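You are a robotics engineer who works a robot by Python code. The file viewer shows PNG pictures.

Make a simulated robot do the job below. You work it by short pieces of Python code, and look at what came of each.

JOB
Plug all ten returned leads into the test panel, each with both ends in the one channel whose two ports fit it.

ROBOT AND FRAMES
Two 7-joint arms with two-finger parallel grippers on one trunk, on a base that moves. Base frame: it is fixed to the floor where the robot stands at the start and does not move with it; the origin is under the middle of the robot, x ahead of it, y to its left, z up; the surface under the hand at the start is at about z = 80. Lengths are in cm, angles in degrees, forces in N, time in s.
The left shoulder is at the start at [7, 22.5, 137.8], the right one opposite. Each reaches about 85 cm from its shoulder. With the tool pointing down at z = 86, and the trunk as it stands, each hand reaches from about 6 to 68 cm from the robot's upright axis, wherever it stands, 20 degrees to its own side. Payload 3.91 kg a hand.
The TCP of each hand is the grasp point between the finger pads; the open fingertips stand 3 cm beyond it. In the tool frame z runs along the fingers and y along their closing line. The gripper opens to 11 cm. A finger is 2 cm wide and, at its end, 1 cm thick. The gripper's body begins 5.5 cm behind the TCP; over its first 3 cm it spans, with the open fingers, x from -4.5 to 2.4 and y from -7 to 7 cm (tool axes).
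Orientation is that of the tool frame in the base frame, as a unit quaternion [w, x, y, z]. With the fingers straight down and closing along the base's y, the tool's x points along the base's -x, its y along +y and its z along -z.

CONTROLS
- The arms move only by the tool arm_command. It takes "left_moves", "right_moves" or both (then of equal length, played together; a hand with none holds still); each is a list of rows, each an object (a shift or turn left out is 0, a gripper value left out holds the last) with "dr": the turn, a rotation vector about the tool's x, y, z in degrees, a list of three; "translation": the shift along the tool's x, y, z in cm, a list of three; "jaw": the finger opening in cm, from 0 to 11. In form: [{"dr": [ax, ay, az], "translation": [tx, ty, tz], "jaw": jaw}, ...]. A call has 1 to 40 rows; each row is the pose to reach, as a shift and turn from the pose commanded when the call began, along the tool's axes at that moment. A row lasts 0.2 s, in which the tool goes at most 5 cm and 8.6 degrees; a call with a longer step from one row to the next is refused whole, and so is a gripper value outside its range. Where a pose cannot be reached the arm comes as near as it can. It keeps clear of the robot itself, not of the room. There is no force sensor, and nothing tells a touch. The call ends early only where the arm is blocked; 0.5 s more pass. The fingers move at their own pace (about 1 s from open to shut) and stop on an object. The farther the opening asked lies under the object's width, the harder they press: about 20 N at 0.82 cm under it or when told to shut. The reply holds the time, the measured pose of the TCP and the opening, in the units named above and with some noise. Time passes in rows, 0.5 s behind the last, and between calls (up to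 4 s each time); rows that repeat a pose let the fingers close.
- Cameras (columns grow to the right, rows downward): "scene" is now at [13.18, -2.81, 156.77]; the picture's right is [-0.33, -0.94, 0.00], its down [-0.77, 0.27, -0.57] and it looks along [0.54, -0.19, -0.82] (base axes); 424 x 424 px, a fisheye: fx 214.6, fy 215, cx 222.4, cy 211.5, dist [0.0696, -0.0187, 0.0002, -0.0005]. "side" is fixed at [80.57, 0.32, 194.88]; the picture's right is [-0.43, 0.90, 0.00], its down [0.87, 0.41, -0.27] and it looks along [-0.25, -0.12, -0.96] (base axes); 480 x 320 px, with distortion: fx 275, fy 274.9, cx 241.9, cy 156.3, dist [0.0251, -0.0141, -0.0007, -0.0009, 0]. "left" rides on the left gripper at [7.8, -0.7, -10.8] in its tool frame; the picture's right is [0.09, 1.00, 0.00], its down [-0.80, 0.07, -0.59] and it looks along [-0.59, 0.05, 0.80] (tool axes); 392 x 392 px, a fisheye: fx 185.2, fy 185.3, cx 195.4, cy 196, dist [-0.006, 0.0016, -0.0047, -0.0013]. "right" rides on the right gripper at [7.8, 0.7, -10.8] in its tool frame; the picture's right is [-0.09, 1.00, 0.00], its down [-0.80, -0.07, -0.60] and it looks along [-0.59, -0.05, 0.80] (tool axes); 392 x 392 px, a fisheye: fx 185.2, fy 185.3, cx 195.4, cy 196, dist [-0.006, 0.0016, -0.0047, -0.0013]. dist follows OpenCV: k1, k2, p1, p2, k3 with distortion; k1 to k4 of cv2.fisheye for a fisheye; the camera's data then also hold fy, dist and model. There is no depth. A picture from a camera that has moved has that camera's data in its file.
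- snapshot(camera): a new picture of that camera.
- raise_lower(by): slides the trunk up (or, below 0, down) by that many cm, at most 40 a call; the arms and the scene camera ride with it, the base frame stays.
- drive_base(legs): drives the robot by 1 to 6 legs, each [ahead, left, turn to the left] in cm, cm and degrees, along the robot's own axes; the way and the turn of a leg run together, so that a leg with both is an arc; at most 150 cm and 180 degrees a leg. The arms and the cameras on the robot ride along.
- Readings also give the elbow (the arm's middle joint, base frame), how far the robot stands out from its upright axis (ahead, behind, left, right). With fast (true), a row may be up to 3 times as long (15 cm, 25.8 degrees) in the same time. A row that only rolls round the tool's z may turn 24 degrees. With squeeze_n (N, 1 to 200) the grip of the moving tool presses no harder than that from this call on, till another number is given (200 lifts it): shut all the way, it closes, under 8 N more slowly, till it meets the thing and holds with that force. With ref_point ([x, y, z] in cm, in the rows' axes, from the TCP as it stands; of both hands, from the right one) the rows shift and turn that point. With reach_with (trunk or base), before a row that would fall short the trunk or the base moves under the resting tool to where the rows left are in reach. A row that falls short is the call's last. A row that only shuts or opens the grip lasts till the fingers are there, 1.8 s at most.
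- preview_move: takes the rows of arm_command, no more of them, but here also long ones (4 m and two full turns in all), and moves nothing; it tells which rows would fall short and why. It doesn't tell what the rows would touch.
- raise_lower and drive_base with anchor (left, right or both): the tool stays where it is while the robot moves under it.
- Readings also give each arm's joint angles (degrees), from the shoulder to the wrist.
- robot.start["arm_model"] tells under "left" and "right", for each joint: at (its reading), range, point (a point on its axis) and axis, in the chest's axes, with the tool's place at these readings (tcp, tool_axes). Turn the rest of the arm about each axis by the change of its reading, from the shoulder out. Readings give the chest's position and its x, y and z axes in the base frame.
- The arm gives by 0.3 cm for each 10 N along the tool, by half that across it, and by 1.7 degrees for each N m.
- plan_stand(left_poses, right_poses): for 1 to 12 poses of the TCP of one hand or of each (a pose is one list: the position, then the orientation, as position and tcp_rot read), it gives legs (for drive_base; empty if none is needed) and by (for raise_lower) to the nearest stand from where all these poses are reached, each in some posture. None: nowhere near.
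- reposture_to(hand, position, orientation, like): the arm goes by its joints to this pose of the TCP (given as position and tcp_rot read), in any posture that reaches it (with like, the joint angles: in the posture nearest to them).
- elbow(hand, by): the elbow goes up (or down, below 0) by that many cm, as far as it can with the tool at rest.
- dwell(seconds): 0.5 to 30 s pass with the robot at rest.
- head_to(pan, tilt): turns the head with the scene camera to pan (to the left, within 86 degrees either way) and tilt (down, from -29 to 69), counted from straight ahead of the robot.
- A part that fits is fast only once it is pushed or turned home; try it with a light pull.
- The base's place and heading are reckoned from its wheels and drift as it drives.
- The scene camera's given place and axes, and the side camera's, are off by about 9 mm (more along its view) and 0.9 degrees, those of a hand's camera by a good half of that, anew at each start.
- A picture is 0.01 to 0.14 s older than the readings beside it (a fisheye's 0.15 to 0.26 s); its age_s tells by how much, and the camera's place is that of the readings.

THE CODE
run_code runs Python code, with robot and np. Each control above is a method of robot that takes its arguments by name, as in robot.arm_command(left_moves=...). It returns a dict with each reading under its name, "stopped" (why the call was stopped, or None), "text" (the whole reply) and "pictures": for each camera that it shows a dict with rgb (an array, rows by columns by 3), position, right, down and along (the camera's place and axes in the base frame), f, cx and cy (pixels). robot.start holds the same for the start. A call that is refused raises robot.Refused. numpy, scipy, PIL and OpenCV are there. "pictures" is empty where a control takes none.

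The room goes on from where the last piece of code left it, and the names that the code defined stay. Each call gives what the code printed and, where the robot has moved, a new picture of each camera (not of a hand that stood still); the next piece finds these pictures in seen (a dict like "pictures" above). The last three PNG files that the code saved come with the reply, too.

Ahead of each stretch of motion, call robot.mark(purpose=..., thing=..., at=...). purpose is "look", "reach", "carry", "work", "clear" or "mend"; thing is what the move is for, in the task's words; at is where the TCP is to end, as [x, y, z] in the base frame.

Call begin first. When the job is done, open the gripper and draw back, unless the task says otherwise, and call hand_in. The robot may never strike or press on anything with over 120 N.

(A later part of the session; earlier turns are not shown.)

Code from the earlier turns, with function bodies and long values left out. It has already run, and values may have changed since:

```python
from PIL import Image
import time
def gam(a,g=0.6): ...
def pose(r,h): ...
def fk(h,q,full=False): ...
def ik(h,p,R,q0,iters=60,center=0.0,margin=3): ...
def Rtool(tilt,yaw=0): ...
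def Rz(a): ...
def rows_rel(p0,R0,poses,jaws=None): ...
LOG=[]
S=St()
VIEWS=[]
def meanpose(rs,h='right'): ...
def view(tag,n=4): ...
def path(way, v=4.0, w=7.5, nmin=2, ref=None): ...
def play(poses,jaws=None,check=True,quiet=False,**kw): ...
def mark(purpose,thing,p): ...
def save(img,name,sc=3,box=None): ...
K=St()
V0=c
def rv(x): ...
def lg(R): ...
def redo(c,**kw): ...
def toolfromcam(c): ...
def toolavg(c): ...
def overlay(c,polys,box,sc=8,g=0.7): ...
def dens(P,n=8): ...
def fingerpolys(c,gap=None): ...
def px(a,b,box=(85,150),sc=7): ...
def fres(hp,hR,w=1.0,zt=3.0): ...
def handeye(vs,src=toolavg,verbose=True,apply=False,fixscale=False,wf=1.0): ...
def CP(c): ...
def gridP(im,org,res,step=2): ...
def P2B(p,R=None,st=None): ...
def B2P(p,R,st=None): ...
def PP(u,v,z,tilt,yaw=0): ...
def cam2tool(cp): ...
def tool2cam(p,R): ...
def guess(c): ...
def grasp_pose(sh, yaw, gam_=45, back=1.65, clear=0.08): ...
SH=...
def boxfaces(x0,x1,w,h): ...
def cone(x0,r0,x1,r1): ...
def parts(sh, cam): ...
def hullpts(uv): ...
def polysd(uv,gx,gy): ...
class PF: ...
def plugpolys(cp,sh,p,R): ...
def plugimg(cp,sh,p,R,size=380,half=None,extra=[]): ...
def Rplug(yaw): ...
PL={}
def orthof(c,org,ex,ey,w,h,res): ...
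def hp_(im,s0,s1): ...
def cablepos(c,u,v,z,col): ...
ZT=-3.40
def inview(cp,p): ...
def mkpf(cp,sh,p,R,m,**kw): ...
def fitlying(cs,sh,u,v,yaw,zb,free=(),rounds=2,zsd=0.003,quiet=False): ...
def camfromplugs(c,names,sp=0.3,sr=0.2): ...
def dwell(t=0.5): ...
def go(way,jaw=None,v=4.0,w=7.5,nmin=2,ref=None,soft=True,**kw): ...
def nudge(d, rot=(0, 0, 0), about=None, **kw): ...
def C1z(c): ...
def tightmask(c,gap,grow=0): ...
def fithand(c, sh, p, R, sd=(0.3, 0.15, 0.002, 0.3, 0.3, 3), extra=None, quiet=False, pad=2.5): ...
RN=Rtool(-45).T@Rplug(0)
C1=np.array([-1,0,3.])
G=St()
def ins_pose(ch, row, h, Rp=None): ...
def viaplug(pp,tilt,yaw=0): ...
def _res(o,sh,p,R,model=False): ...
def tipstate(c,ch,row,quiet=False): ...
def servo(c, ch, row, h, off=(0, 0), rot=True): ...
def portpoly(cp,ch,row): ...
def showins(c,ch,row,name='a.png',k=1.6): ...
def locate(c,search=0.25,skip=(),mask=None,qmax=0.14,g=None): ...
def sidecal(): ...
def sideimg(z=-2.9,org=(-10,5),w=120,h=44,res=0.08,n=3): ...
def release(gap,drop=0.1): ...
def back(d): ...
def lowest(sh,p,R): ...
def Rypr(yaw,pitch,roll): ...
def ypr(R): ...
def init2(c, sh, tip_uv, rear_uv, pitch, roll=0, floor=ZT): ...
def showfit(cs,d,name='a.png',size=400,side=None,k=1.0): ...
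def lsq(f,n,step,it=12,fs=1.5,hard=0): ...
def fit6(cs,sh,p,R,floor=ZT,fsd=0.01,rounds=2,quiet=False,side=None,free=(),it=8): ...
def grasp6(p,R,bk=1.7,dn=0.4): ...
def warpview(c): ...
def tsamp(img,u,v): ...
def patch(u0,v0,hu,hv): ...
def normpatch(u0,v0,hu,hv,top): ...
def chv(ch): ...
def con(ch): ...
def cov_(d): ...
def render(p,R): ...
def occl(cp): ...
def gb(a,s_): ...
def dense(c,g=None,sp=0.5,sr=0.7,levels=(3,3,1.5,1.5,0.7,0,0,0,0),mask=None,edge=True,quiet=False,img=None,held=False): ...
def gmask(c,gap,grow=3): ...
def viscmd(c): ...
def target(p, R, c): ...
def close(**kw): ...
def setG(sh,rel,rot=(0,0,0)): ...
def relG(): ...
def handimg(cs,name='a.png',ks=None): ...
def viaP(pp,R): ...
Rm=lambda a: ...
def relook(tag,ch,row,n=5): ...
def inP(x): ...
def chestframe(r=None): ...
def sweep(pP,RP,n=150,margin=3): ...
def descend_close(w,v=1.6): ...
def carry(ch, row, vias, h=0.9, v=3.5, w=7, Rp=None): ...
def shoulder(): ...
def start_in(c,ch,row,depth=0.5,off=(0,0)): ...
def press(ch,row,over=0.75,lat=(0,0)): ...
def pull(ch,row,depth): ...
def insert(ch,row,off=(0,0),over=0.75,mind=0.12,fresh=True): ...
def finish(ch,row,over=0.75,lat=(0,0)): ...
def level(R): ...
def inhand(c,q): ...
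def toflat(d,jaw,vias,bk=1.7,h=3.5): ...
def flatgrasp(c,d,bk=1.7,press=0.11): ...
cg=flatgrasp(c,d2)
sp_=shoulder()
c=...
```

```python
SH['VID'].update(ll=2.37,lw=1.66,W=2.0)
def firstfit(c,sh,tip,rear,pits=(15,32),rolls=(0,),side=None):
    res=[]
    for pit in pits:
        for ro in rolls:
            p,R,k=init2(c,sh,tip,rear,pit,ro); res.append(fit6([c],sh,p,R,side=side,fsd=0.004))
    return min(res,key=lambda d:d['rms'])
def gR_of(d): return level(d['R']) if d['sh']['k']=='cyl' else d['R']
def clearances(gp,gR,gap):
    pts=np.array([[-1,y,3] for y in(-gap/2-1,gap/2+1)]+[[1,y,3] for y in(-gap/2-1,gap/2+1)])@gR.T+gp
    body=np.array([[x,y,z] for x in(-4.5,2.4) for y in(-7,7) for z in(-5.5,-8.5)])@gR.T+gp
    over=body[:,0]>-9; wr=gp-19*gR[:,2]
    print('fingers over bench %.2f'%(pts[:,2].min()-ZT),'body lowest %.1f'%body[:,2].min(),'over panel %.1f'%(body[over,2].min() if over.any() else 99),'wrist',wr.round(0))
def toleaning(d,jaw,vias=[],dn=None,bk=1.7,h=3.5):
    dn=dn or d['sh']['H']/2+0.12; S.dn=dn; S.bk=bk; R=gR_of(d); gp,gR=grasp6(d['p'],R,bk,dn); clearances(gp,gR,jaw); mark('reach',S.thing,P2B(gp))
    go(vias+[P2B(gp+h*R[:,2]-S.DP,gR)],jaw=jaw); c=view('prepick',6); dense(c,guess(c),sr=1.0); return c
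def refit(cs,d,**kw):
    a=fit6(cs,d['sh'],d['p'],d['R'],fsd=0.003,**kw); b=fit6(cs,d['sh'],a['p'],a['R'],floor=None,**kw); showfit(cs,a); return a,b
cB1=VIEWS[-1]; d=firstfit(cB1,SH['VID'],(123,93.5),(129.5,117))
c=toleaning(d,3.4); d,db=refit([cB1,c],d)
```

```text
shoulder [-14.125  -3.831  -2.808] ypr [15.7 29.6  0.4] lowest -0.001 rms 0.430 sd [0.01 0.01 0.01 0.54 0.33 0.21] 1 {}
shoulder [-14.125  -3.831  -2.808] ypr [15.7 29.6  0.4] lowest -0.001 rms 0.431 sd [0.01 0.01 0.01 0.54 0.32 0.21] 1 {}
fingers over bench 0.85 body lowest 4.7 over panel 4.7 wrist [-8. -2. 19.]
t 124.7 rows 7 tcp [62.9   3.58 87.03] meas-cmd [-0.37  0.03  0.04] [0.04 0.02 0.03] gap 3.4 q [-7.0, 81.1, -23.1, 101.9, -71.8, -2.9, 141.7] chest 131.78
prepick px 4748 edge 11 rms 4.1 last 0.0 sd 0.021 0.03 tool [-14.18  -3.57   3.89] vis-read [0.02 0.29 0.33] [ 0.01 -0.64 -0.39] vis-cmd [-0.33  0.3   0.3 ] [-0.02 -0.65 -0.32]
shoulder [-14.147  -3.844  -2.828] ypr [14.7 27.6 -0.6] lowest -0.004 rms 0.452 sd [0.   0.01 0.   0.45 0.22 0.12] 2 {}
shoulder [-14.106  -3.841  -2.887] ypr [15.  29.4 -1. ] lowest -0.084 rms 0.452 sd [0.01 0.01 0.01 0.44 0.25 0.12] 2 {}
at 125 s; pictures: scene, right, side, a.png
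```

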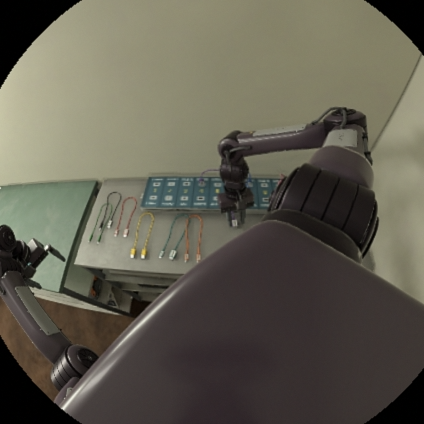

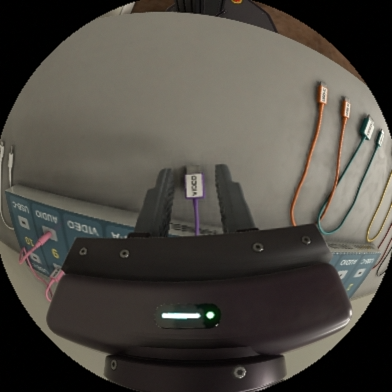

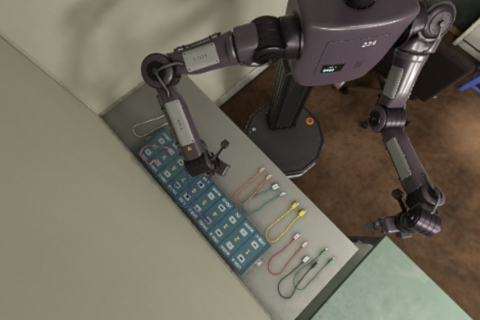

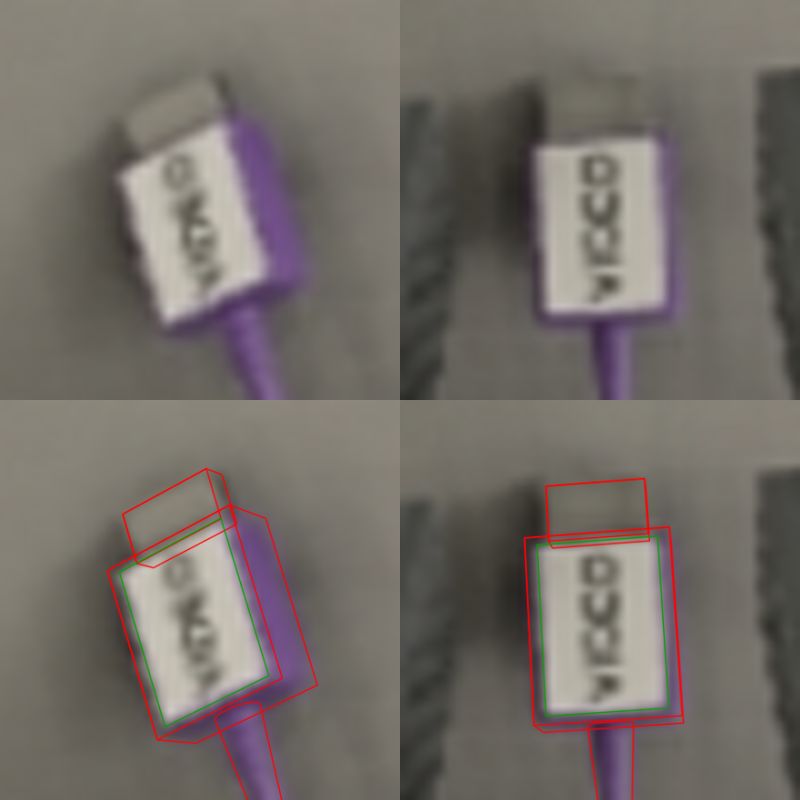

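```python
S.DP=np.array([-0.40,0.03,0.08]); S.DRP=np.array([-0.2,0.15,0.05])
def leangrasp(d,cs=None):
    gp,gR=grasp6(d['p'],gR_of(d),S.bk,S.dn); w=P2B(gp-S.DP,rv(-S.DRP)@gR); mark('reach',S.thing,w[0]); descend_close(w)
    cg=view('grip',6); dense(cg,guess(cg),sr=0.5); G.sh=d['sh']; p,R=inhand(cg,d)
    rel=RN.T@(p-C1); e=lg(RN.T@R); setG(d['sh'],[rel[0],0.005,rel[2]],(0,e[1],0))
    G.p,G.R=fithand(cg,G.sh,G.p,G.R,sd=(0.3,0.02,0.002,0.01,0.01,0.2)); print(relG()); handimg([cg]); return cg
cg=leangrasp(d); _=inhand(cg,db)
```

```text
t 126.7 rows 6 tcp [64.83  3.96 83.92] meas-cmd [-0.24 -0.    0.05] [-0.17  0.13  0.15] gap 1.9 q [-0.1, 72.3, -26.0, 89.7, -76.3, -5.6, 133.3] chest 131.78
grip px 6051 edge 1 rms 4.0 last 0.0 sd 0.024 0.07 tool [-12.44  -3.45   0.52] vis-read [-0.19 -0.    0.03] [-0.14  0.11 -0.09] vis-cmd [-0.38  0.01  0.05] [-0.33  0.15  0.05]
rel C1 [ 1.694 -0.033  0.673] tip [ 2.494 -0.034  0.673] [-0.1  0.  -0.1]
in hand: change [-0.005  0.022 -0.001  0.     0.    -0.026] rms 0.51 shoulder in tool [ 0.67  -0.027  3.719]
(array([1.689, 0.027, 0.673]), array([ 0.,  0., -0.]))
rel C1 [ 1.685 -0.026  0.603] tip [ 2.485 -0.023  0.577] [-0.6  1.8  0.2]
at 127 s; pictures: scene, right, side, a.png
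```

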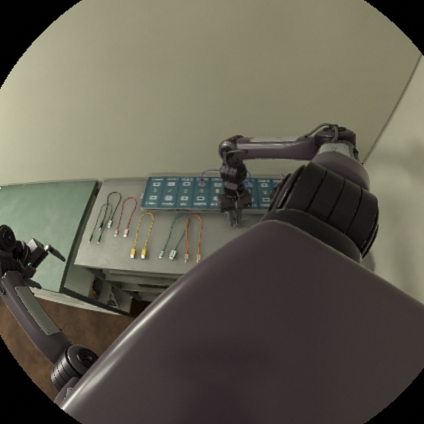

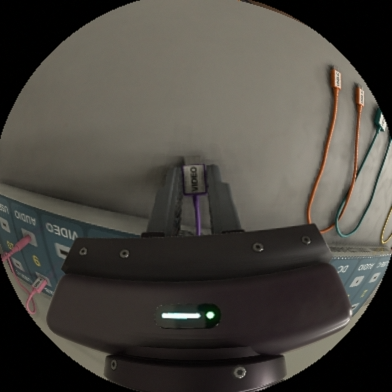

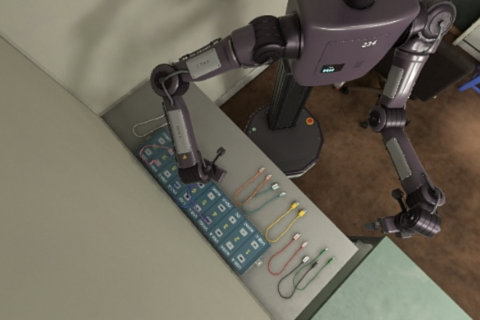

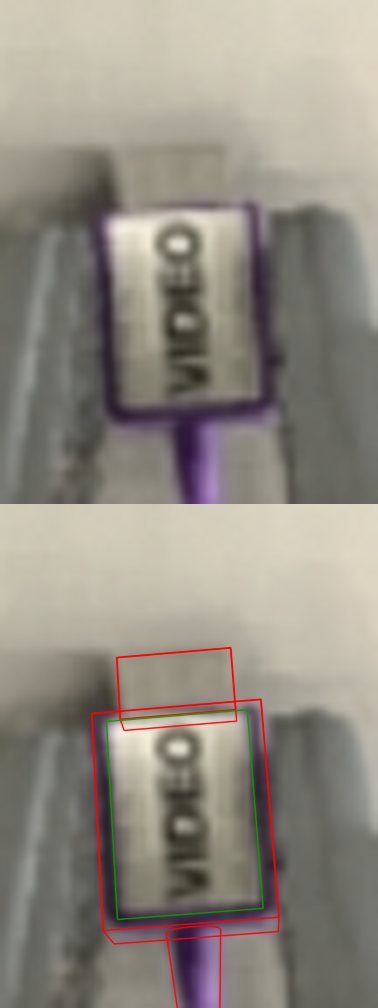

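```python
setG(SH['VID'],[1.69,0.015,0.66],(0,0.3,0)); sp_=shoulder()
c=carry(4,0,[(sp_+[-0.5,1.5,3.5],0.2),([-9.5,6.5,3.5],0.75)])
handimg([cg,c],'b.png')
```

```text
t 129.4 rows 11 tcp [71.76 17.15 88.12] meas-cmd [-0.29  0.11  0.01] [0.1  0.16 0.16] gap 1.9 q [15.4, 65.9, -50.1, 106.4, -34.0, -73.4, 143.3] chest 131.78
t 130.0 meas-cmd [-0.26  0.12  0.03] [0.15 0.13 0.04] gap 1.9 [15.4, 65.9, -50.0, 106.4, -34.0, -73.3, 143.3]
preins px 16737 edge 2 rms 5.0 last 0.001 sd 0.008 0.03 tool [-5.62  9.71  4.7 ] vis-read [-0.17 -0.07  0.06] [-0.24 -0.04 -0.18] vis-cmd [-0.44  0.02 -0.01] [-0.18  0.13 -0.23]
  tip-port [0.127 0.109 0.782] turn [0.2  0.03 0.07]
at 130 s; pictures: scene, right, side, b.png
```

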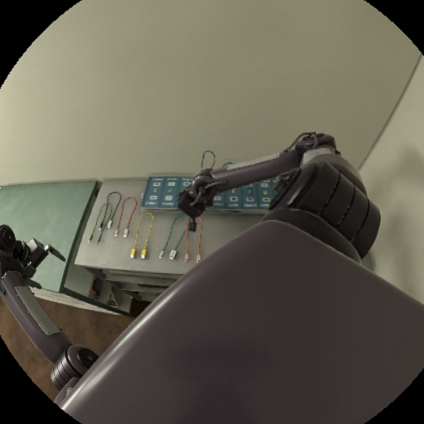

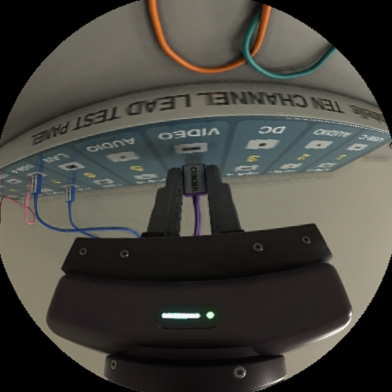

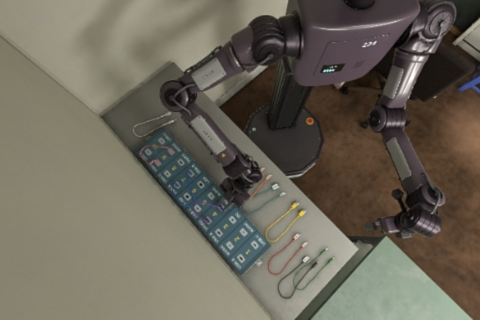

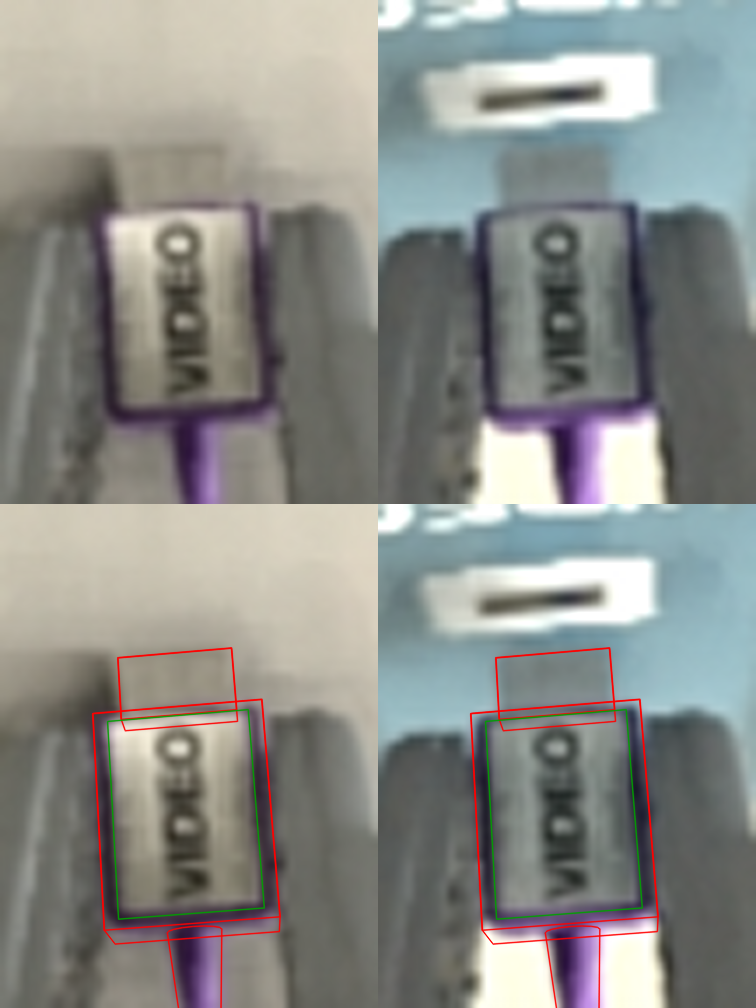

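```python
def insert(ch,row,off=(0,0),over=0.75,mind=0.13,fresh=False,depth=0.6):
    c=VIEWS[-1]
    if fresh: c=relook('preins2',ch,row,4)
    c=start_in(c,ch,row,depth=depth,off=off); e,_=tipstate(c,ch,row,True)
    if -e[2]<mind: print('NOT IN YET'); showins(c,ch,row); return False
    return finish(ch,row,over)
insert(4,0)
```

```text
t 131.4 rows 6 tcp [71.59 17.03 87.  ] meas-cmd [-0.32  0.06  0.28] [ 0.1  -0.26 -0.02] gap 1.9 q [17.3, 65.5, -54.2, 104.9, -29.3, -73.5, 141.1] chest 131.83
in px 13817 edge 1 rms 4.8 last 0.003 sd 0.01 0.03 tool [-5.79  9.66  3.68] vis-read [-0.16  0.03  0.08] [-0.25  0.01 -0.22] vis-cmd [-0.48  0.05  0.36] [-0.2  -0.25 -0.36]
  tip-port [-0.013  0.038 -0.221] turn [-0.02 -0.39 -0.13]
t 132.5 rows 5 tcp [71.63 17.05 86.57] meas-cmd [-0.36  0.07  0.77] [ 0.14 -0.73 -0.24] gap 1.9 q [18.0, 65.0, -55.7, 103.7, -27.5, -72.8, 140.0] chest 131.94
home px 12496 edge 2 rms 4.6 last 0.002 sd 0.012 0.03 tool [-5.77  9.66  3.13] vis-read [-0.14 -0.03  0.05] [-0.25  0.06 -0.25] vis-cmd [-0.53  0.04  0.73] [-0.15 -0.7  -0.55]
  tip-port [-0.009  0.031 -0.782] turn [ 0.04 -0.13 -0.32]
t 133.4 rows 3 tcp [71.66 17.03 86.6 ] meas-cmd [-0.26  0.05 -0.11] [0.02 0.51 0.14] gap 1.9 q [17.0, 65.5, -54.4, 104.8, -28.8, -72.7, 140.6] chest 131.69
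pull px 12802 edge 1 rms 4.7 last 0.004 sd 0.011 0.03 tool [-5.74  9.65  3.15] vis-read [-0.15 -0.01 -0.01] [-0.25  0.02 -0.32] vis-cmd [-0.43  0.04 -0.16] [-0.3   0.5  -0.22]
  tip-port [-0.015  0.031 -0.78 ] turn [-0.12  0.37  0.02]
HOME, depth 0.782 -> 0.780
at 133 s; pictures: scene, right, side, a.png
```

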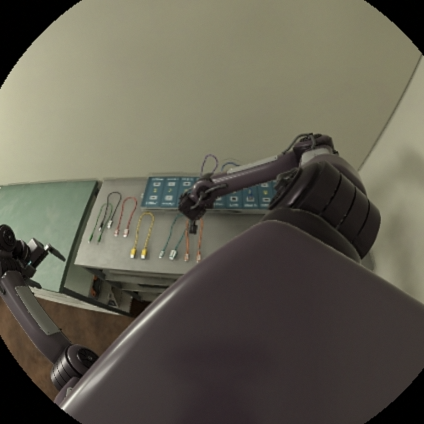

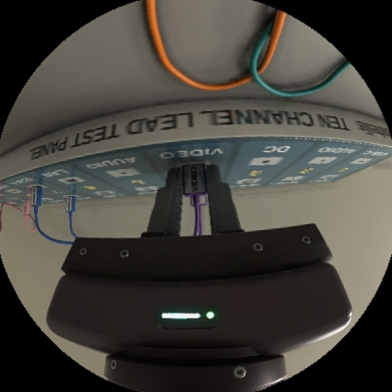

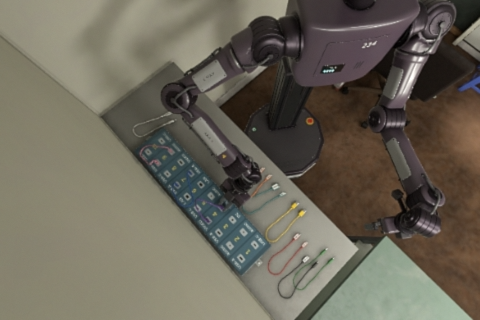

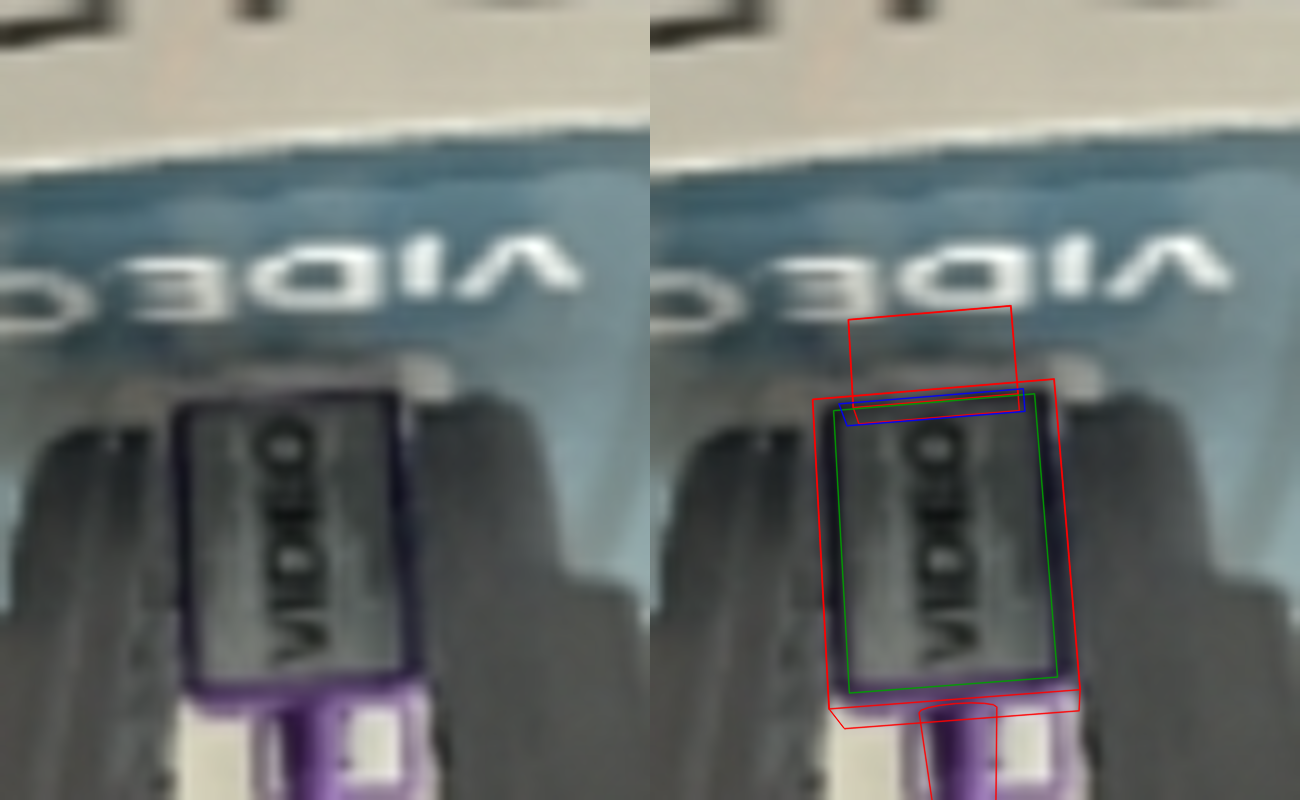

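```python
Bs=[x for x in VIEWS if x['tag']=='B']; cw=Bs[1]; cw2=[x for x in VIEWS if x['tag']=='preins'][3]
for nm,ty,tip,rear in(('whiteC','USBC',(98.5,144.5),(103.5,162)),('whiteJ','AUD',(123.5,136),(129,163))):
    p,R,k=init2(cw,SH[ty],tip,rear,0); y=ypr(R)[0]; PL[nm]=fitlying([cw,cw2,Bs[0],V0],SH[ty],p[0],p[1],y,ZT); PL[nm]['ty']=ty
showfit([cw,cw2,Bs[0]],PL['whiteC'],k=1.3); showfit([cw,cw2,Bs[0]],PL['whiteJ'],'b.png',k=1.3)
d=PL['whiteC']; gp,gR=grasp_pose((d['u'],d['v']),d['yaw'],back=1.62,clear=0.0); clearances(gp,gR,2.6)
def armpts(pP,RP,q0=None):
    cp_,cR=chestframe(); p,R=P2B(pP,RP); q,e=ik('right',cR.T@(p-cp_),cR.T@R,q0 if q0 is not None else [10,85,-85,80,-45,35,135],iters=80)
    pts=fk('right',q,True)[2]; return q.round(0),round(e,2),np.array([inP(cp_+cR@x) for x in pts[3:]]).round(1)
print(*armpts(gp,gR)); print(*armpts(gp+[0,0,3.5],gR))
print(robot.preview_move(right_moves=rows_rel(S.p,S.R,[back(4),PP(-16,-15,8,5,-5),PP(-15,-35,8,-25,-15),P2B(gp+[0.4,0,3.5],gR),P2B(gp+[0.4,0,-0.2],gR)]))['text'])
```

```text
u -14.735 v -38.084 yaw -17.4 bottom -3.399 axis -3.099 top -2.799 {} rms 0.43 sd [0.01  0.01  0.22  0.003] 3
u -13.359 v -34.105 yaw -17.1 bottom -3.401 axis -2.961 top -2.521 {} rms 0.54 sd [0.009 0.007 0.145 0.003] 3
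fingers over bench 0.00 body lowest 0.1 over panel 0.1 wrist [  1. -43.  13.]
[   7.   65. -108.   17.  -40.   92.  127.] 0.02 [[-19.1 -23.9  33.7]
 [ -0.4 -36.3  15.9]
 [  1.  -43.   12.9]
 [ -2.7 -41.8   9. ]]
[  15.   72. -113.   28.  -52.   88.  116.] 0.02 [[-17.1 -24.1  37.6]
 [  0.9 -35.9  18.9]
 [  1.  -43.   16.4]
 [ -2.7 -41.9  12.5]]
right hand would fall short: row 3, 4, 5 (row 3: joint 1, 5 at its end (1 is at the shoulder); short by 15.0 cm and 24.0 degrees; another posture of the arm reaches the last pose; with reach_with the robot looks for a place from which the rows are in reach)
at 133 s; pictures: scene, side, a.png, b.png
```

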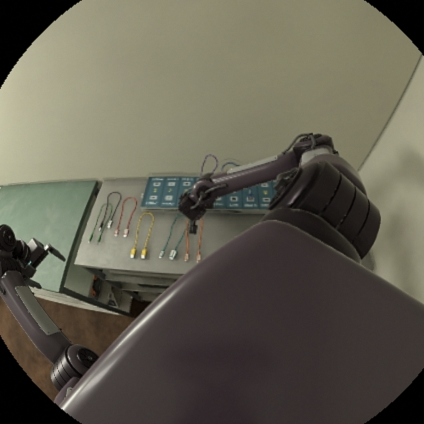

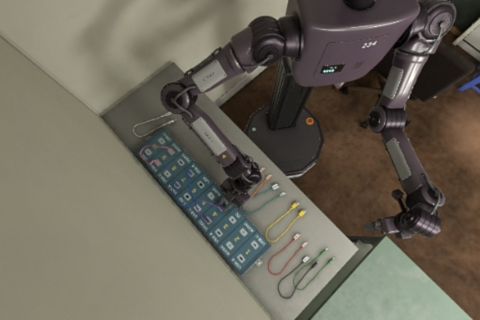

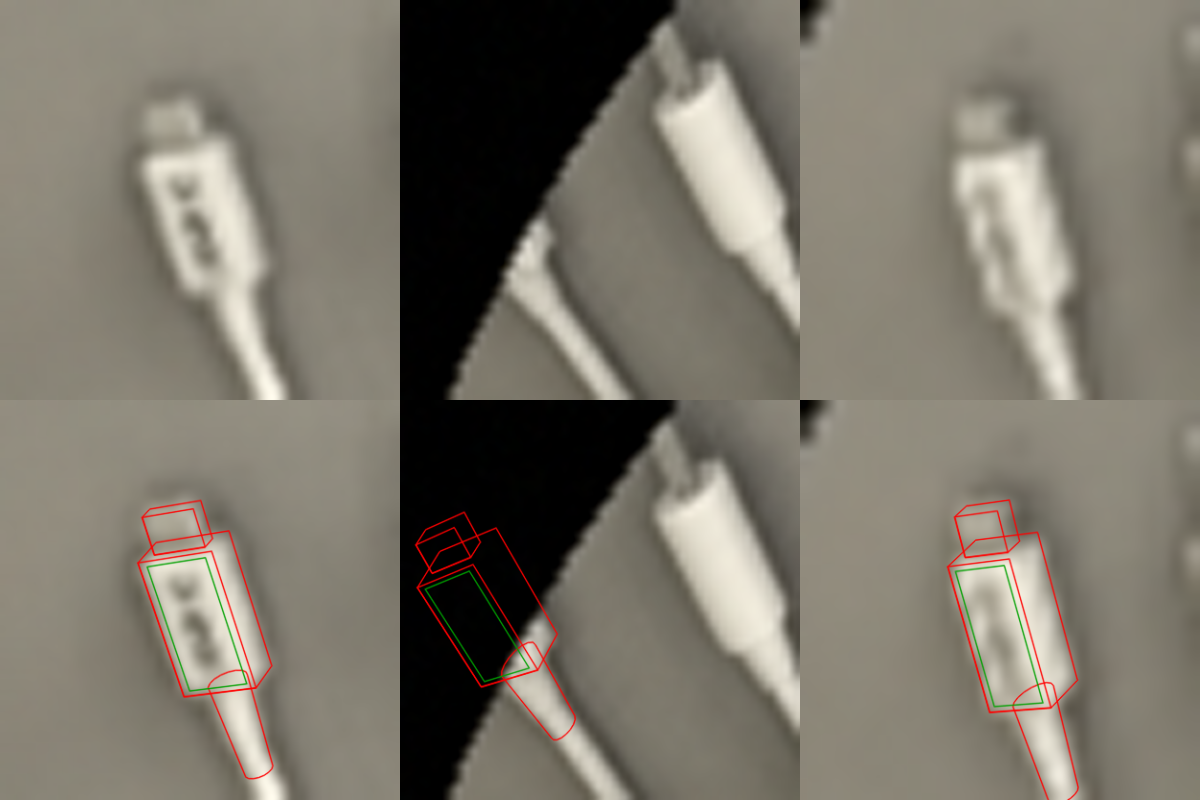

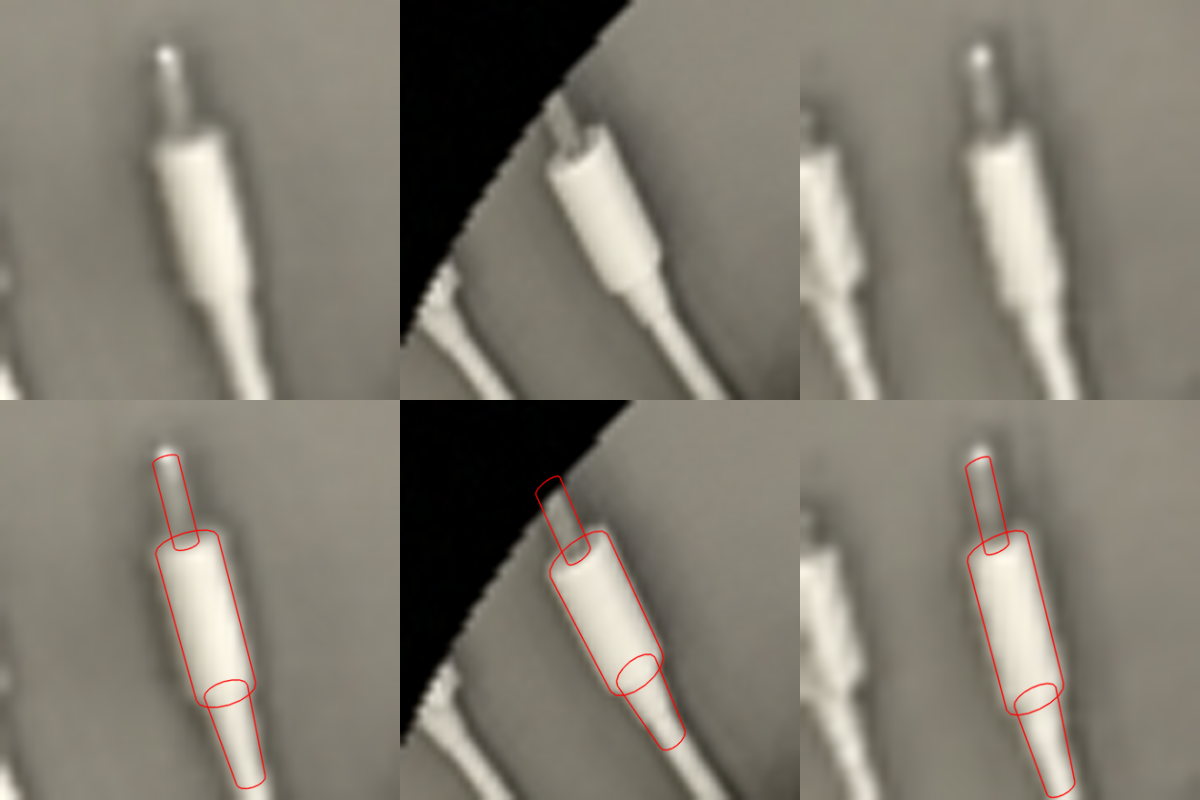

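```python
def pvw(way,shift=(0,0,0),full=True):
    sh=K.pan[S.stand][1]@np.asarray(shift,float); way=[(p-sh,R) for p,R in way]
    ps=path(way) if full else way
    while len(ps)>40: ps=ps[::-1][::2][::-1]
    return robot.preview_move(right_moves=rows_rel(S.p,S.R,ps))['text'][:170]
end=[P2B(gp+[0.4,0,3.5],gR),P2B(gp+[0.4,0,-0.2],gR)]
for dz in(0,-4,-8):
    print(dz,armpts(gp-[0,0,dz],gR)[0])
    for nm,mid in(('a',[back(4),PP(-16,-15,8,5,-5),PP(-15,-35,8,-25,-15)]),('b',[back(4),PP(-17,-12,6,30,0),PP(-17,-33,7,-10,-10)])):
        print('  ',nm,pvw(mid+end,(0,0,dz)))
```

```text
0 [   7.   65. -108.   17.  -40.   92.  127.]
   a right hand would fall short: row 11, 12, 13, 14, 15, 16, 17, 18, 19 (row 11: joint 1, 5 at its end (1 is at the shoulder); short by 3.4 cm and 5.0 degrees; another postur
   b right hand would fall short: row 19, 20, 21 (row 19: the arm can't take that pose from this posture; short by 1.0 cm and 3.0 degrees; another posture of the arm reaches t
-4 [  16.   73. -114.   29.  -54.   88.  115.]
   a right hand would fall short: row 9, 10, 11, 12, 13, 14, 15, 16, 17, 18, 19, 20 (row 9: the arm would meet the robot's body; short by 3.3 cm and 5.0 degrees; another postu
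   b right hand would fall short: row 13, 14, 15, 16, 17, 18, 19, 20, 21, 22 (row 13: joint 1, 5 at its end (1 is at the shoulder); short by 1.0 cm and 2.0 degrees; another po
-8 [  29.   79. -125.   35.  -66.   87.  103.]
   a right hand would fall short: row 9, 10, 11, 12, 13, 14, 15, 16, 17, 18, 19, 20 (row 9: the arm would meet the robot's body; short by 3.5 cm and 6.0 degrees; another postu
   b right hand would fall short: row 9, 10, 11, 12, 13, 14, 15, 16, 17, 18, 19, 20, 21, 22, 23 (row 9: joint 1, 4 at its end (1 is at the shoulder); short by 2.6 cm and 2.0 d
at 133 s; pictures: scene, side
```

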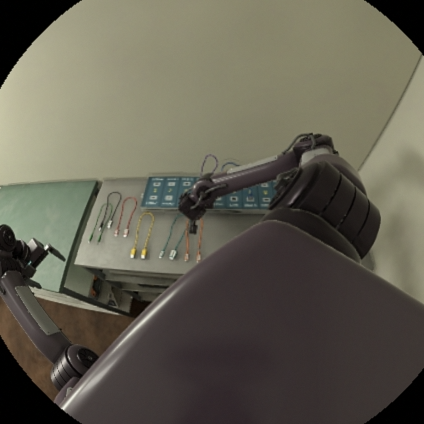

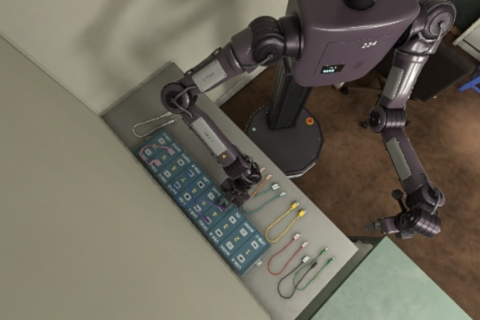

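```python
t0=time.time()
routes=dict(c=[back(4),PP(-15,-10,6,30,12),PP(-16,-30,6,0,8),PP(-14,-38,5,-30,-8)],d=[back(4),PP(-17,-5,5,0,15),PP(-19,-25,5,-30,5)],e=[back(4),PP(-14,-15,7,42,0),PP(-13,-36,7,15,-5)])
for sh in((0,0,0),(0,0,-3),(2,0,0),(2,-8,0),(2,-12,0)):
    print(sh,armpts(gp-np.array(sh),gR)[0])
    for nm,mid in routes.items(): print('  ',nm,pvw(mid+end,sh))
print(time.time()-t0)
```

```text
(0, 0, 0) [   7.   65. -108.   17.  -40.   92.  127.]
   c every row is in reach
   d every row is in reach
   e right hand would fall short: row 22, 23, 24 (row 22: joint 1 at its end (1 is at the shoulder); short by 0.7 cm and 3.0 degrees; another posture of the arm reaches the la
(0, 0, -3) [  14.   72. -112.   27.  -51.   88.  117.]
   c right hand would fall short: row 21, 22 (row 21: joint 1 at its end (1 is at the shoulder); short by 2.4 cm and 1.0 degrees; another posture of the arm reaches the last p
   d right hand would fall short: row 19, 20 (row 19: joint 1 at its end (1 is at the shoulder); short by 2.3 cm and 1.0 degrees; another posture of the arm reaches the last p
   e right hand would fall short: row 24, 25 (row 24: joint 1 at its end (1 is at the shoulder); short by 2.5 cm and 1.0 degrees; another posture of the arm reaches the last p
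(2, 0, 0) [   6.   71. -102.   30.  -43.   83.  125.]
   c every row is in reach
   d every row is in reach
   e every row is in reach
(2, -8, 0) [ 16.  78. -94.  47. -59.  67. 121.]
   c every row is in reach
   d right hand would fall short: row 10, 11, 12, 13, 14, 15, 16, 17, 18, 19, 20, 21 (row 10: the arm would meet the robot's body; short by 1.1 cm and 2.0 degrees; another pos
   e every row is in reach
(2, -12, 0) [ 17.  80. -87.  53. -61.  61. 125.]
   c every row is in reach
   d right hand would fall short: row 12, 13, 14, 15, 16, 17, 18, 19, 20, 21, 22 (row 12: the arm would meet the robot's body; short by 4.1 cm and 7.0 degrees; another posture
   e every row is in reach
14.341986656188965
at 133 s; pictures: scene, side
```

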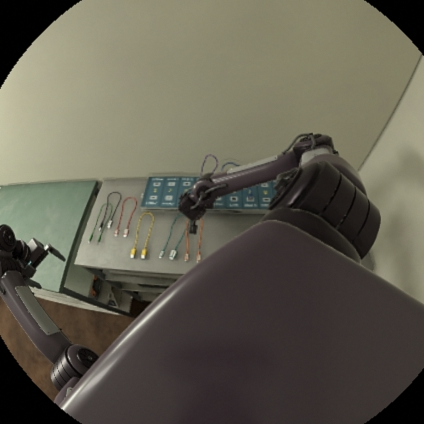

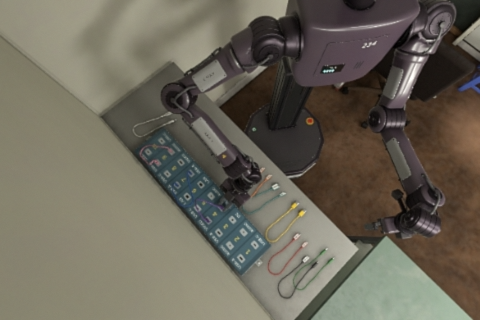

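```python
setG(SH['USBC'],[1.62,0,0.29])
ip,iR=ins_pose(5,1,0.9)
back_=[viaP([-16,-36,1.0],Rtool(-35,-8)),viaP([-22,-20,2.5],Rtool(-10,14)),viaP([-17,0,3.2],Rtool(25,8)),P2B(ip+[0.5,0,0],iR)]
ps=path(routes['c']+end); n1=len(ps); sp0,sR0=S.p,S.R; S.p,S.R=ps[-1]; ps2=path(back_); S.p,S.R=sp0,sR0
allp=ps[::-1][::2][::-1]+ps2; print(len(allp),robot.preview_move(right_moves=rows_rel(S.p,S.R,allp))['text'])
```

```text
30 every row is in reach
at 133 s; pictures: scene, side
```

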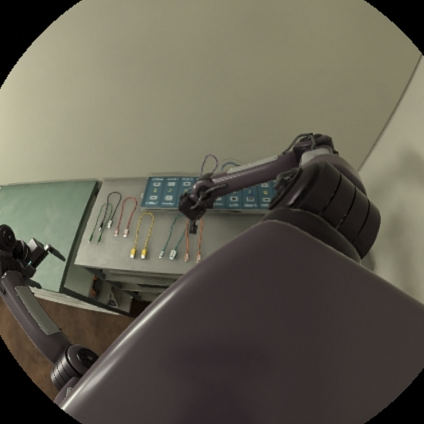

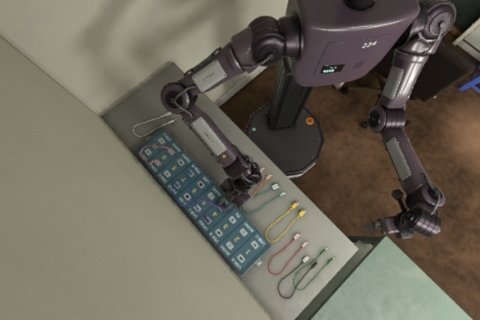

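```python
release(3.2); S.thing='the white USB-C to audio lead'
d=dict(PL['whiteC']); d['sh']=SH['USBC']
c,d2=toflat(d,2.6,[back(4)]+routes['c'][1:],bk=1.63)
print(inP(S.r['right_elbow']).round(0)); Image.fromarray(sideimg(z=12)).save('b.png')
```

```text
t 134.5 rows 2 tcp [71.64 16.9  86.6 ] meas-cmd [-0.27 -0.07 -0.01] [-0.    0.09  0.08] gap 3.2 q [17.4, 65.7, -55.1, 104.8, -28.1, -73.0, 140.3] chest 131.72
t 139.4 rows 22 tcp [ 63.71 -31.65  87.52] meas-cmd [-2.01 -0.03  1.27] [-2.38 -7.06  5.25] gap 2.6 q [-20.3, 93.7, -73.5, 62.0, -22.8, 64.9, 140.5] chest 131.92
STOPPED stopped in row 20 (left hand): the arm was blocked (arm near the robot's body); the commanded pose is now the measured one t: 139.4
left_position: [56.13, 43.47, 98.76]
left_tcp_rot: [-0.001, -0.296, 0.955, 0.001]
left_finger_gap: 10.98
left_joint angles: [36.7, -10.6, 4.2, 69.6, -35.1, -109.4, 36.5]
left_elbow: [25.7, 27.96, 109.51]
right_position: [47.68, -52.8, 87.52]
right_tcp_rot: [-0.309, 0.279, 0.905, 0.091]
right_finger_gap: 2.6
right_joint angles: [-20.3, 93.7, -73.5, 62.0, -22.8, 64.9, 140.5]
right_elbow: [49.32, -39.92, 131.84]
right joints allow a turn about the tool's z of: [40.0, -340.0]
trunk travel left (down, up): [-81.4, 12.6]
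robot x, y, heading: [13.35, -0.74, 34.5]
stands out: [65.4, 26.5, 28.7, 78.8]
chest position: [14.1, -0.76, 131.92]
chest axes: [[0.8259, 0.5638, -0.0029], [-0.5638, 0.8259, 0.0017], [0.0034, 0.0003, 1.0]]
head pan, tilt: [-55.1, 56.9]
stopped in row 20 (left hand): the arm was blocked (arm near the robot's body); the commanded pose is now the measured one
Traceback (most recent call last):
  File "code80", line 4, in <module>
    c,d2=toflat(d,2.6,[back(4)]+routes['c'][1:],bk=1.63)
         ~~~~~~^^^^^^^^^^^^^^^^^^^^^^^^^^^^^^^^^^^^^^^^^
  File "code67", line 4, in toflat
    go(vias+[P2B(gp+[0.3,0,h]-S.DP,gR)],jaw=jaw); c=view('prepick',6); dense(c,guess(c),sr=0.25)
    ~~^^^^^^^^^^^^^^^^^^^^^^^^^^^^^^^^^^^^^^^^^^
  File "code29", line 8, in go
    return play(ps,jw,**kw)
  File "code13", line 45, in play
    if r['stopped']: print('STOPPED',r['stopped'],r['text']); raise RuntimeError('stopped')
                                                              ^^^^^^^^^^^^^^^^^^^^^^^^^^^^^
RuntimeError: stopped
at 139 s; pictures: scene, right, side
```

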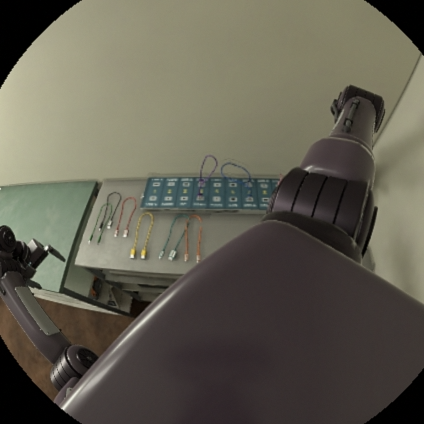

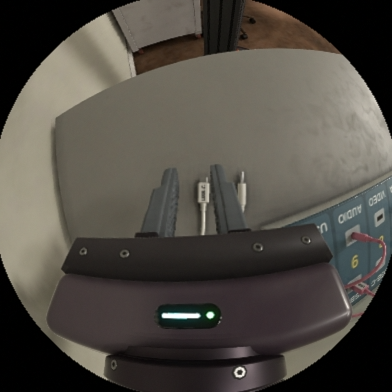

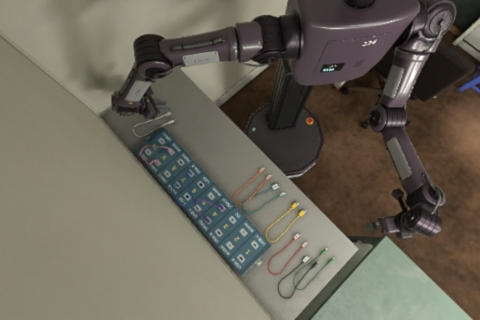

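```python
mark('mend',S.thing,P2B(gp+[0.3,0,3.5]))
r=robot.elbow(hand='left',by=4); LOG.append(r); print(r['stopped'],r['left_joint angles'],r['left_elbow'],r['left_position'],r['chest position'])
S.p,S.R=meanpose(LOG[-2:]); S.r=r; S.jaw=2.6
c=view('stop',5); dense(c,guess(c),sr=0.5); S.DP=viscmd(c); S.DRP=lg(cam2tool(c['cp'])[1]@B2P(*c['cmd'])[1].T); print(S.DP,S.DRP)
d2=fitlying([c],SH['USBC'],d['u'],d['v'],d['yaw'],ZT,('L','W','Lt')); showfit([c],d2)
gp,gR=grasp_pose((d2['u'],d2['v']),d2['yaw'],back=1.63,clear=0.0)
print(pvw([P2B(gp+[0.1,0,2.5]-S.DP,gR),P2B(gp-S.DP-[0,0,0.15],gR)]))
```

```text
None [43.4, -14.7, 18.4, 59.7, -68.4, -114.9, 62.3] [28.11, 28.01, 111.92] [56.21, 43.22, 98.75] [13.96, -0.85, 131.81]
stop px 4883 edge 13 rms 4.6 last 0.0 sd 0.026 0.06 tool [-13.2  -39.07   4.16] vis-read [-0.33 -0.04  0.04] [-0.01  0.08  0.08] vis-cmd [-0.17 -0.05  0.05] [0.03 0.13 0.11]
[-0.17322279 -0.04931695  0.05127811] [0.02916407 0.13498787 0.10532129]
u -14.752 v -38.016 yaw -16.4 bottom -3.400 axis -3.100 top -2.800 {'L': 2.128, 'W': 1.117, 'Lt': 0.396} rms 0.62 sd [0.015 0.007 0.154 0.003] 1
every row is in reach
at 141 s; pictures: scene, side, a.png
```

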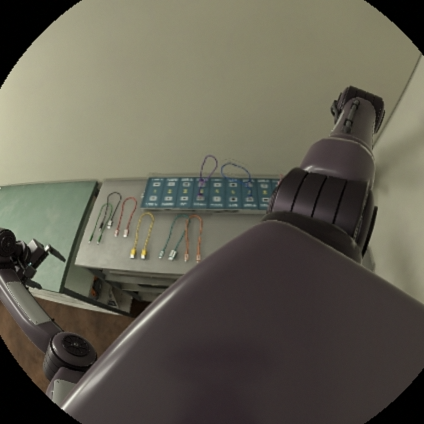

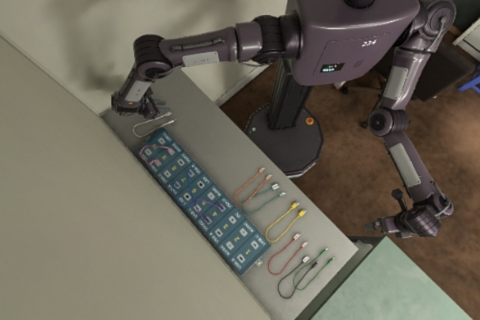

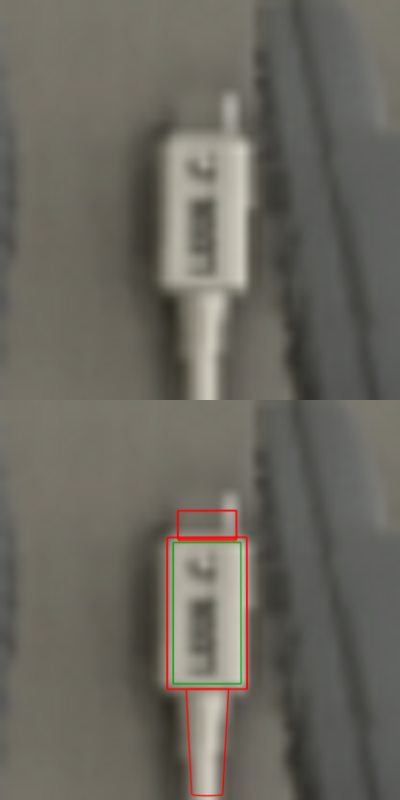

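```python
SH['USBC'].update(Lt=0.6,W=1.18)
pl,Rl=pose(S.r,'left'); hd=S.r['robot x, y, heading']; Rb=Rz(hd[2])
plt_,Rlt=np.array([hd[0],hd[1],0])+Rb@[46,28,103],Rb@Rtool(40)
print(ik('left',np.array([45.3,28,103-131.8]),Rtool(40),[36,-10,4,70,-35,-110,37],center=0.3))
n=8; al=(1-np.cos(np.linspace(0,np.pi,n+1)[1:]))/2; al=0.5*al+0.5*np.arange(1,n+1)/n
lrows=rows_rel(pl,Rl,[(pl+a*(plt_-pl),rv(a*lg(Rlt@Rl.T))@Rl) for a in al])
tgt=P2B(gp+[0.1,0,2.5]-S.DP,rv(-S.DRP)@gR); ar=np.minimum(1,np.array([.15,.4,.68,.88,.98,1,1,1]))
ps=[(S.p+a*(tgt[0]-S.p),rv(a*lg(tgt[1]@S.R.T))@S.R) for a in ar]
pv=robot.preview_move(right_moves=rows_rel(S.p,S.R,ps),left_moves=lrows)['text']; print(pv)
if 'every row' in pv:
    r=play(ps,check=False,left_moves=lrows); print(r['left_joint angles'],r['left_elbow'],r['stands out'])
    c=view('prepick',6); dense(c,guess(c),sr=0.4); d2=fitlying([c],SH['USBC'],d2['u'],d2['v'],d2['yaw'],ZT); showfit([c],d2); Image.fromarray(sideimg(z=12)).save('b.png')
```

```text
(array([ -3.60024227, -19.86255165,  30.77928723, 130.49983814, -53.53085629, -80.15146293,  17.77871467]), np.float64(0.018775464012276137))
left hand would fall short: row 2, 3, 4, 5, 6, 7, 8 (row 2: the arm would meet the robot's body; short by 1.0 cm and 2.0 degrees; another posture of the arm reaches the last pose; with reach_with the robot looks for a place from which the rows are in reach)
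at 141 s; pictures: scene, side
```

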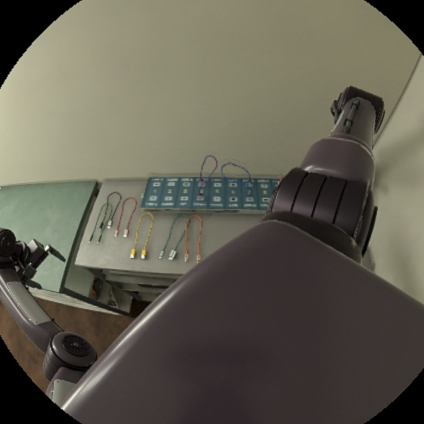

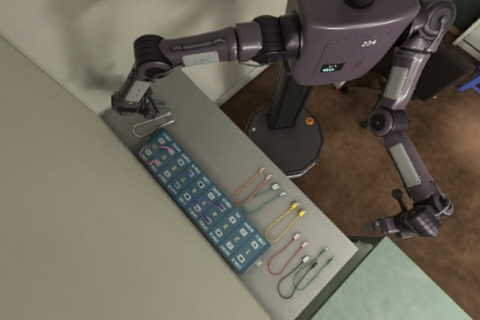

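```python
def leftrows(p,tilt,yaw=0,n=8):
    plt_,Rlt=np.array([hd[0],hd[1],0])+Rb@np.array(p,float),Rb@Rtool(tilt,yaw)
    al=(1-np.cos(np.linspace(0,np.pi,n+1)[1:]))/2; al=0.5*al+0.5*np.arange(1,n+1)/n
    return rows_rel(pl,Rl,[(pl+a*(plt_-pl),rv(a*lg(Rlt@Rl.T))@Rl) for a in al])
for p,t,y in(((60,34,95),30,10),((56,38,92),30,15),((62,28,97),35,5),((54,36,90),25,20)):
    print(p,t,ik('left',np.array(p)-[0.7,0,131.8],Rtool(t,y),S.r['left_joint angles'])[0].round(0),robot.preview_move(left_moves=leftrows(p,t,y))['text'][:150])
print(fk('left',[15,14,0,70,0,-50,0]))
```

```text
(60, 34, 95) 30 [ 19.  27.  -1.  86. -56. -64.  68.] every row is in reach
(56, 38, 92) 30 [  9.  31.   3.  90. -50. -60.  67.] every row is in reach
(62, 28, 97) 35 [ 22.  28. -11.  89. -50. -62.  68.] every row is in reach
(54, 36, 90) 25 [  9.  29.   1.  90. -55. -66.  77.] every row is in reach
(array([ 62.43896216,  37.61108931, -47.12650183]), array([[-0.81929032, -0.06340953,  0.56986192],
       [ 0.08221529,  0.97060466,  0.22620177],
       [-0.56745399,  0.23217628, -0.78999376]]))
at 141 s; pictures: scene, side
```

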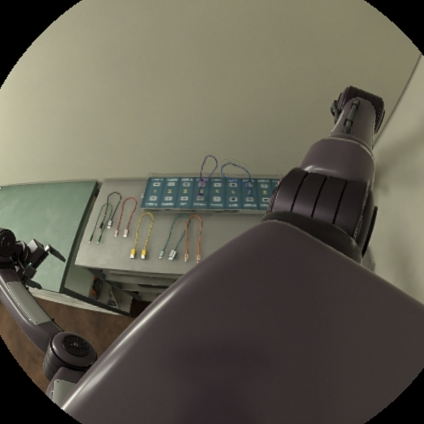

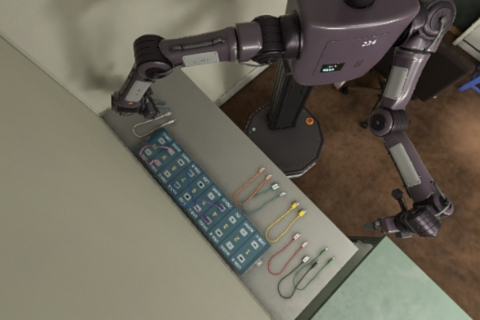

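```python
lrows=leftrows((60,34,96),30,10)
pv=robot.preview_move(right_moves=rows_rel(S.p,S.R,ps),left_moves=lrows)['text']; print(pv)
if 'every row' in pv:
    r=play(ps,check=False,left_moves=lrows); print(r['left_joint angles'],r['left_elbow'],r['stands out'])
    c=view('prepick',6); dense(c,guess(c),sr=0.4); d2=fitlying([c],SH['USBC'],d2['u'],d2['v'],d2['yaw'],ZT); showfit([c],d2); Image.fromarray(sideimg(z=12)).save('b.png')
```

```text
every row is in reach
t 142.8 rows 8 tcp [ 65.08 -31.66  85.57] meas-cmd [-0.21 -0.25  0.29] [ 0.16 -0.29 -0.04] gap 2.6 q [13.4, 70.5, -112.0, 26.0, -49.4, 87.9, 118.0] chest 132.08
[18.0, 21.9, 6.3, 87.5, -55.1, -68.3, 60.2] [8.66, 36.93, 106.34] [63.3, 26.5, 44.0, 82.5]
prepick px 6906 edge 14 rms 4.6 last 0.0 sd 0.02 0.05 tool [-11.83 -38.87   2.1 ] vis-read [-0.14  0.13  0.  ] [0.03 0.11 0.22] vis-cmd [-0.27 -0.04  0.23] [ 0.15 -0.13  0.31]
u -14.738 v -38.019 yaw -16.8 bottom -3.400 axis -3.100 top -2.800 {} rms 0.64 sd [0.005 0.004 0.113 0.003] 1
at 143 s; pictures: scene, right, left, side, a.png, b.png
```

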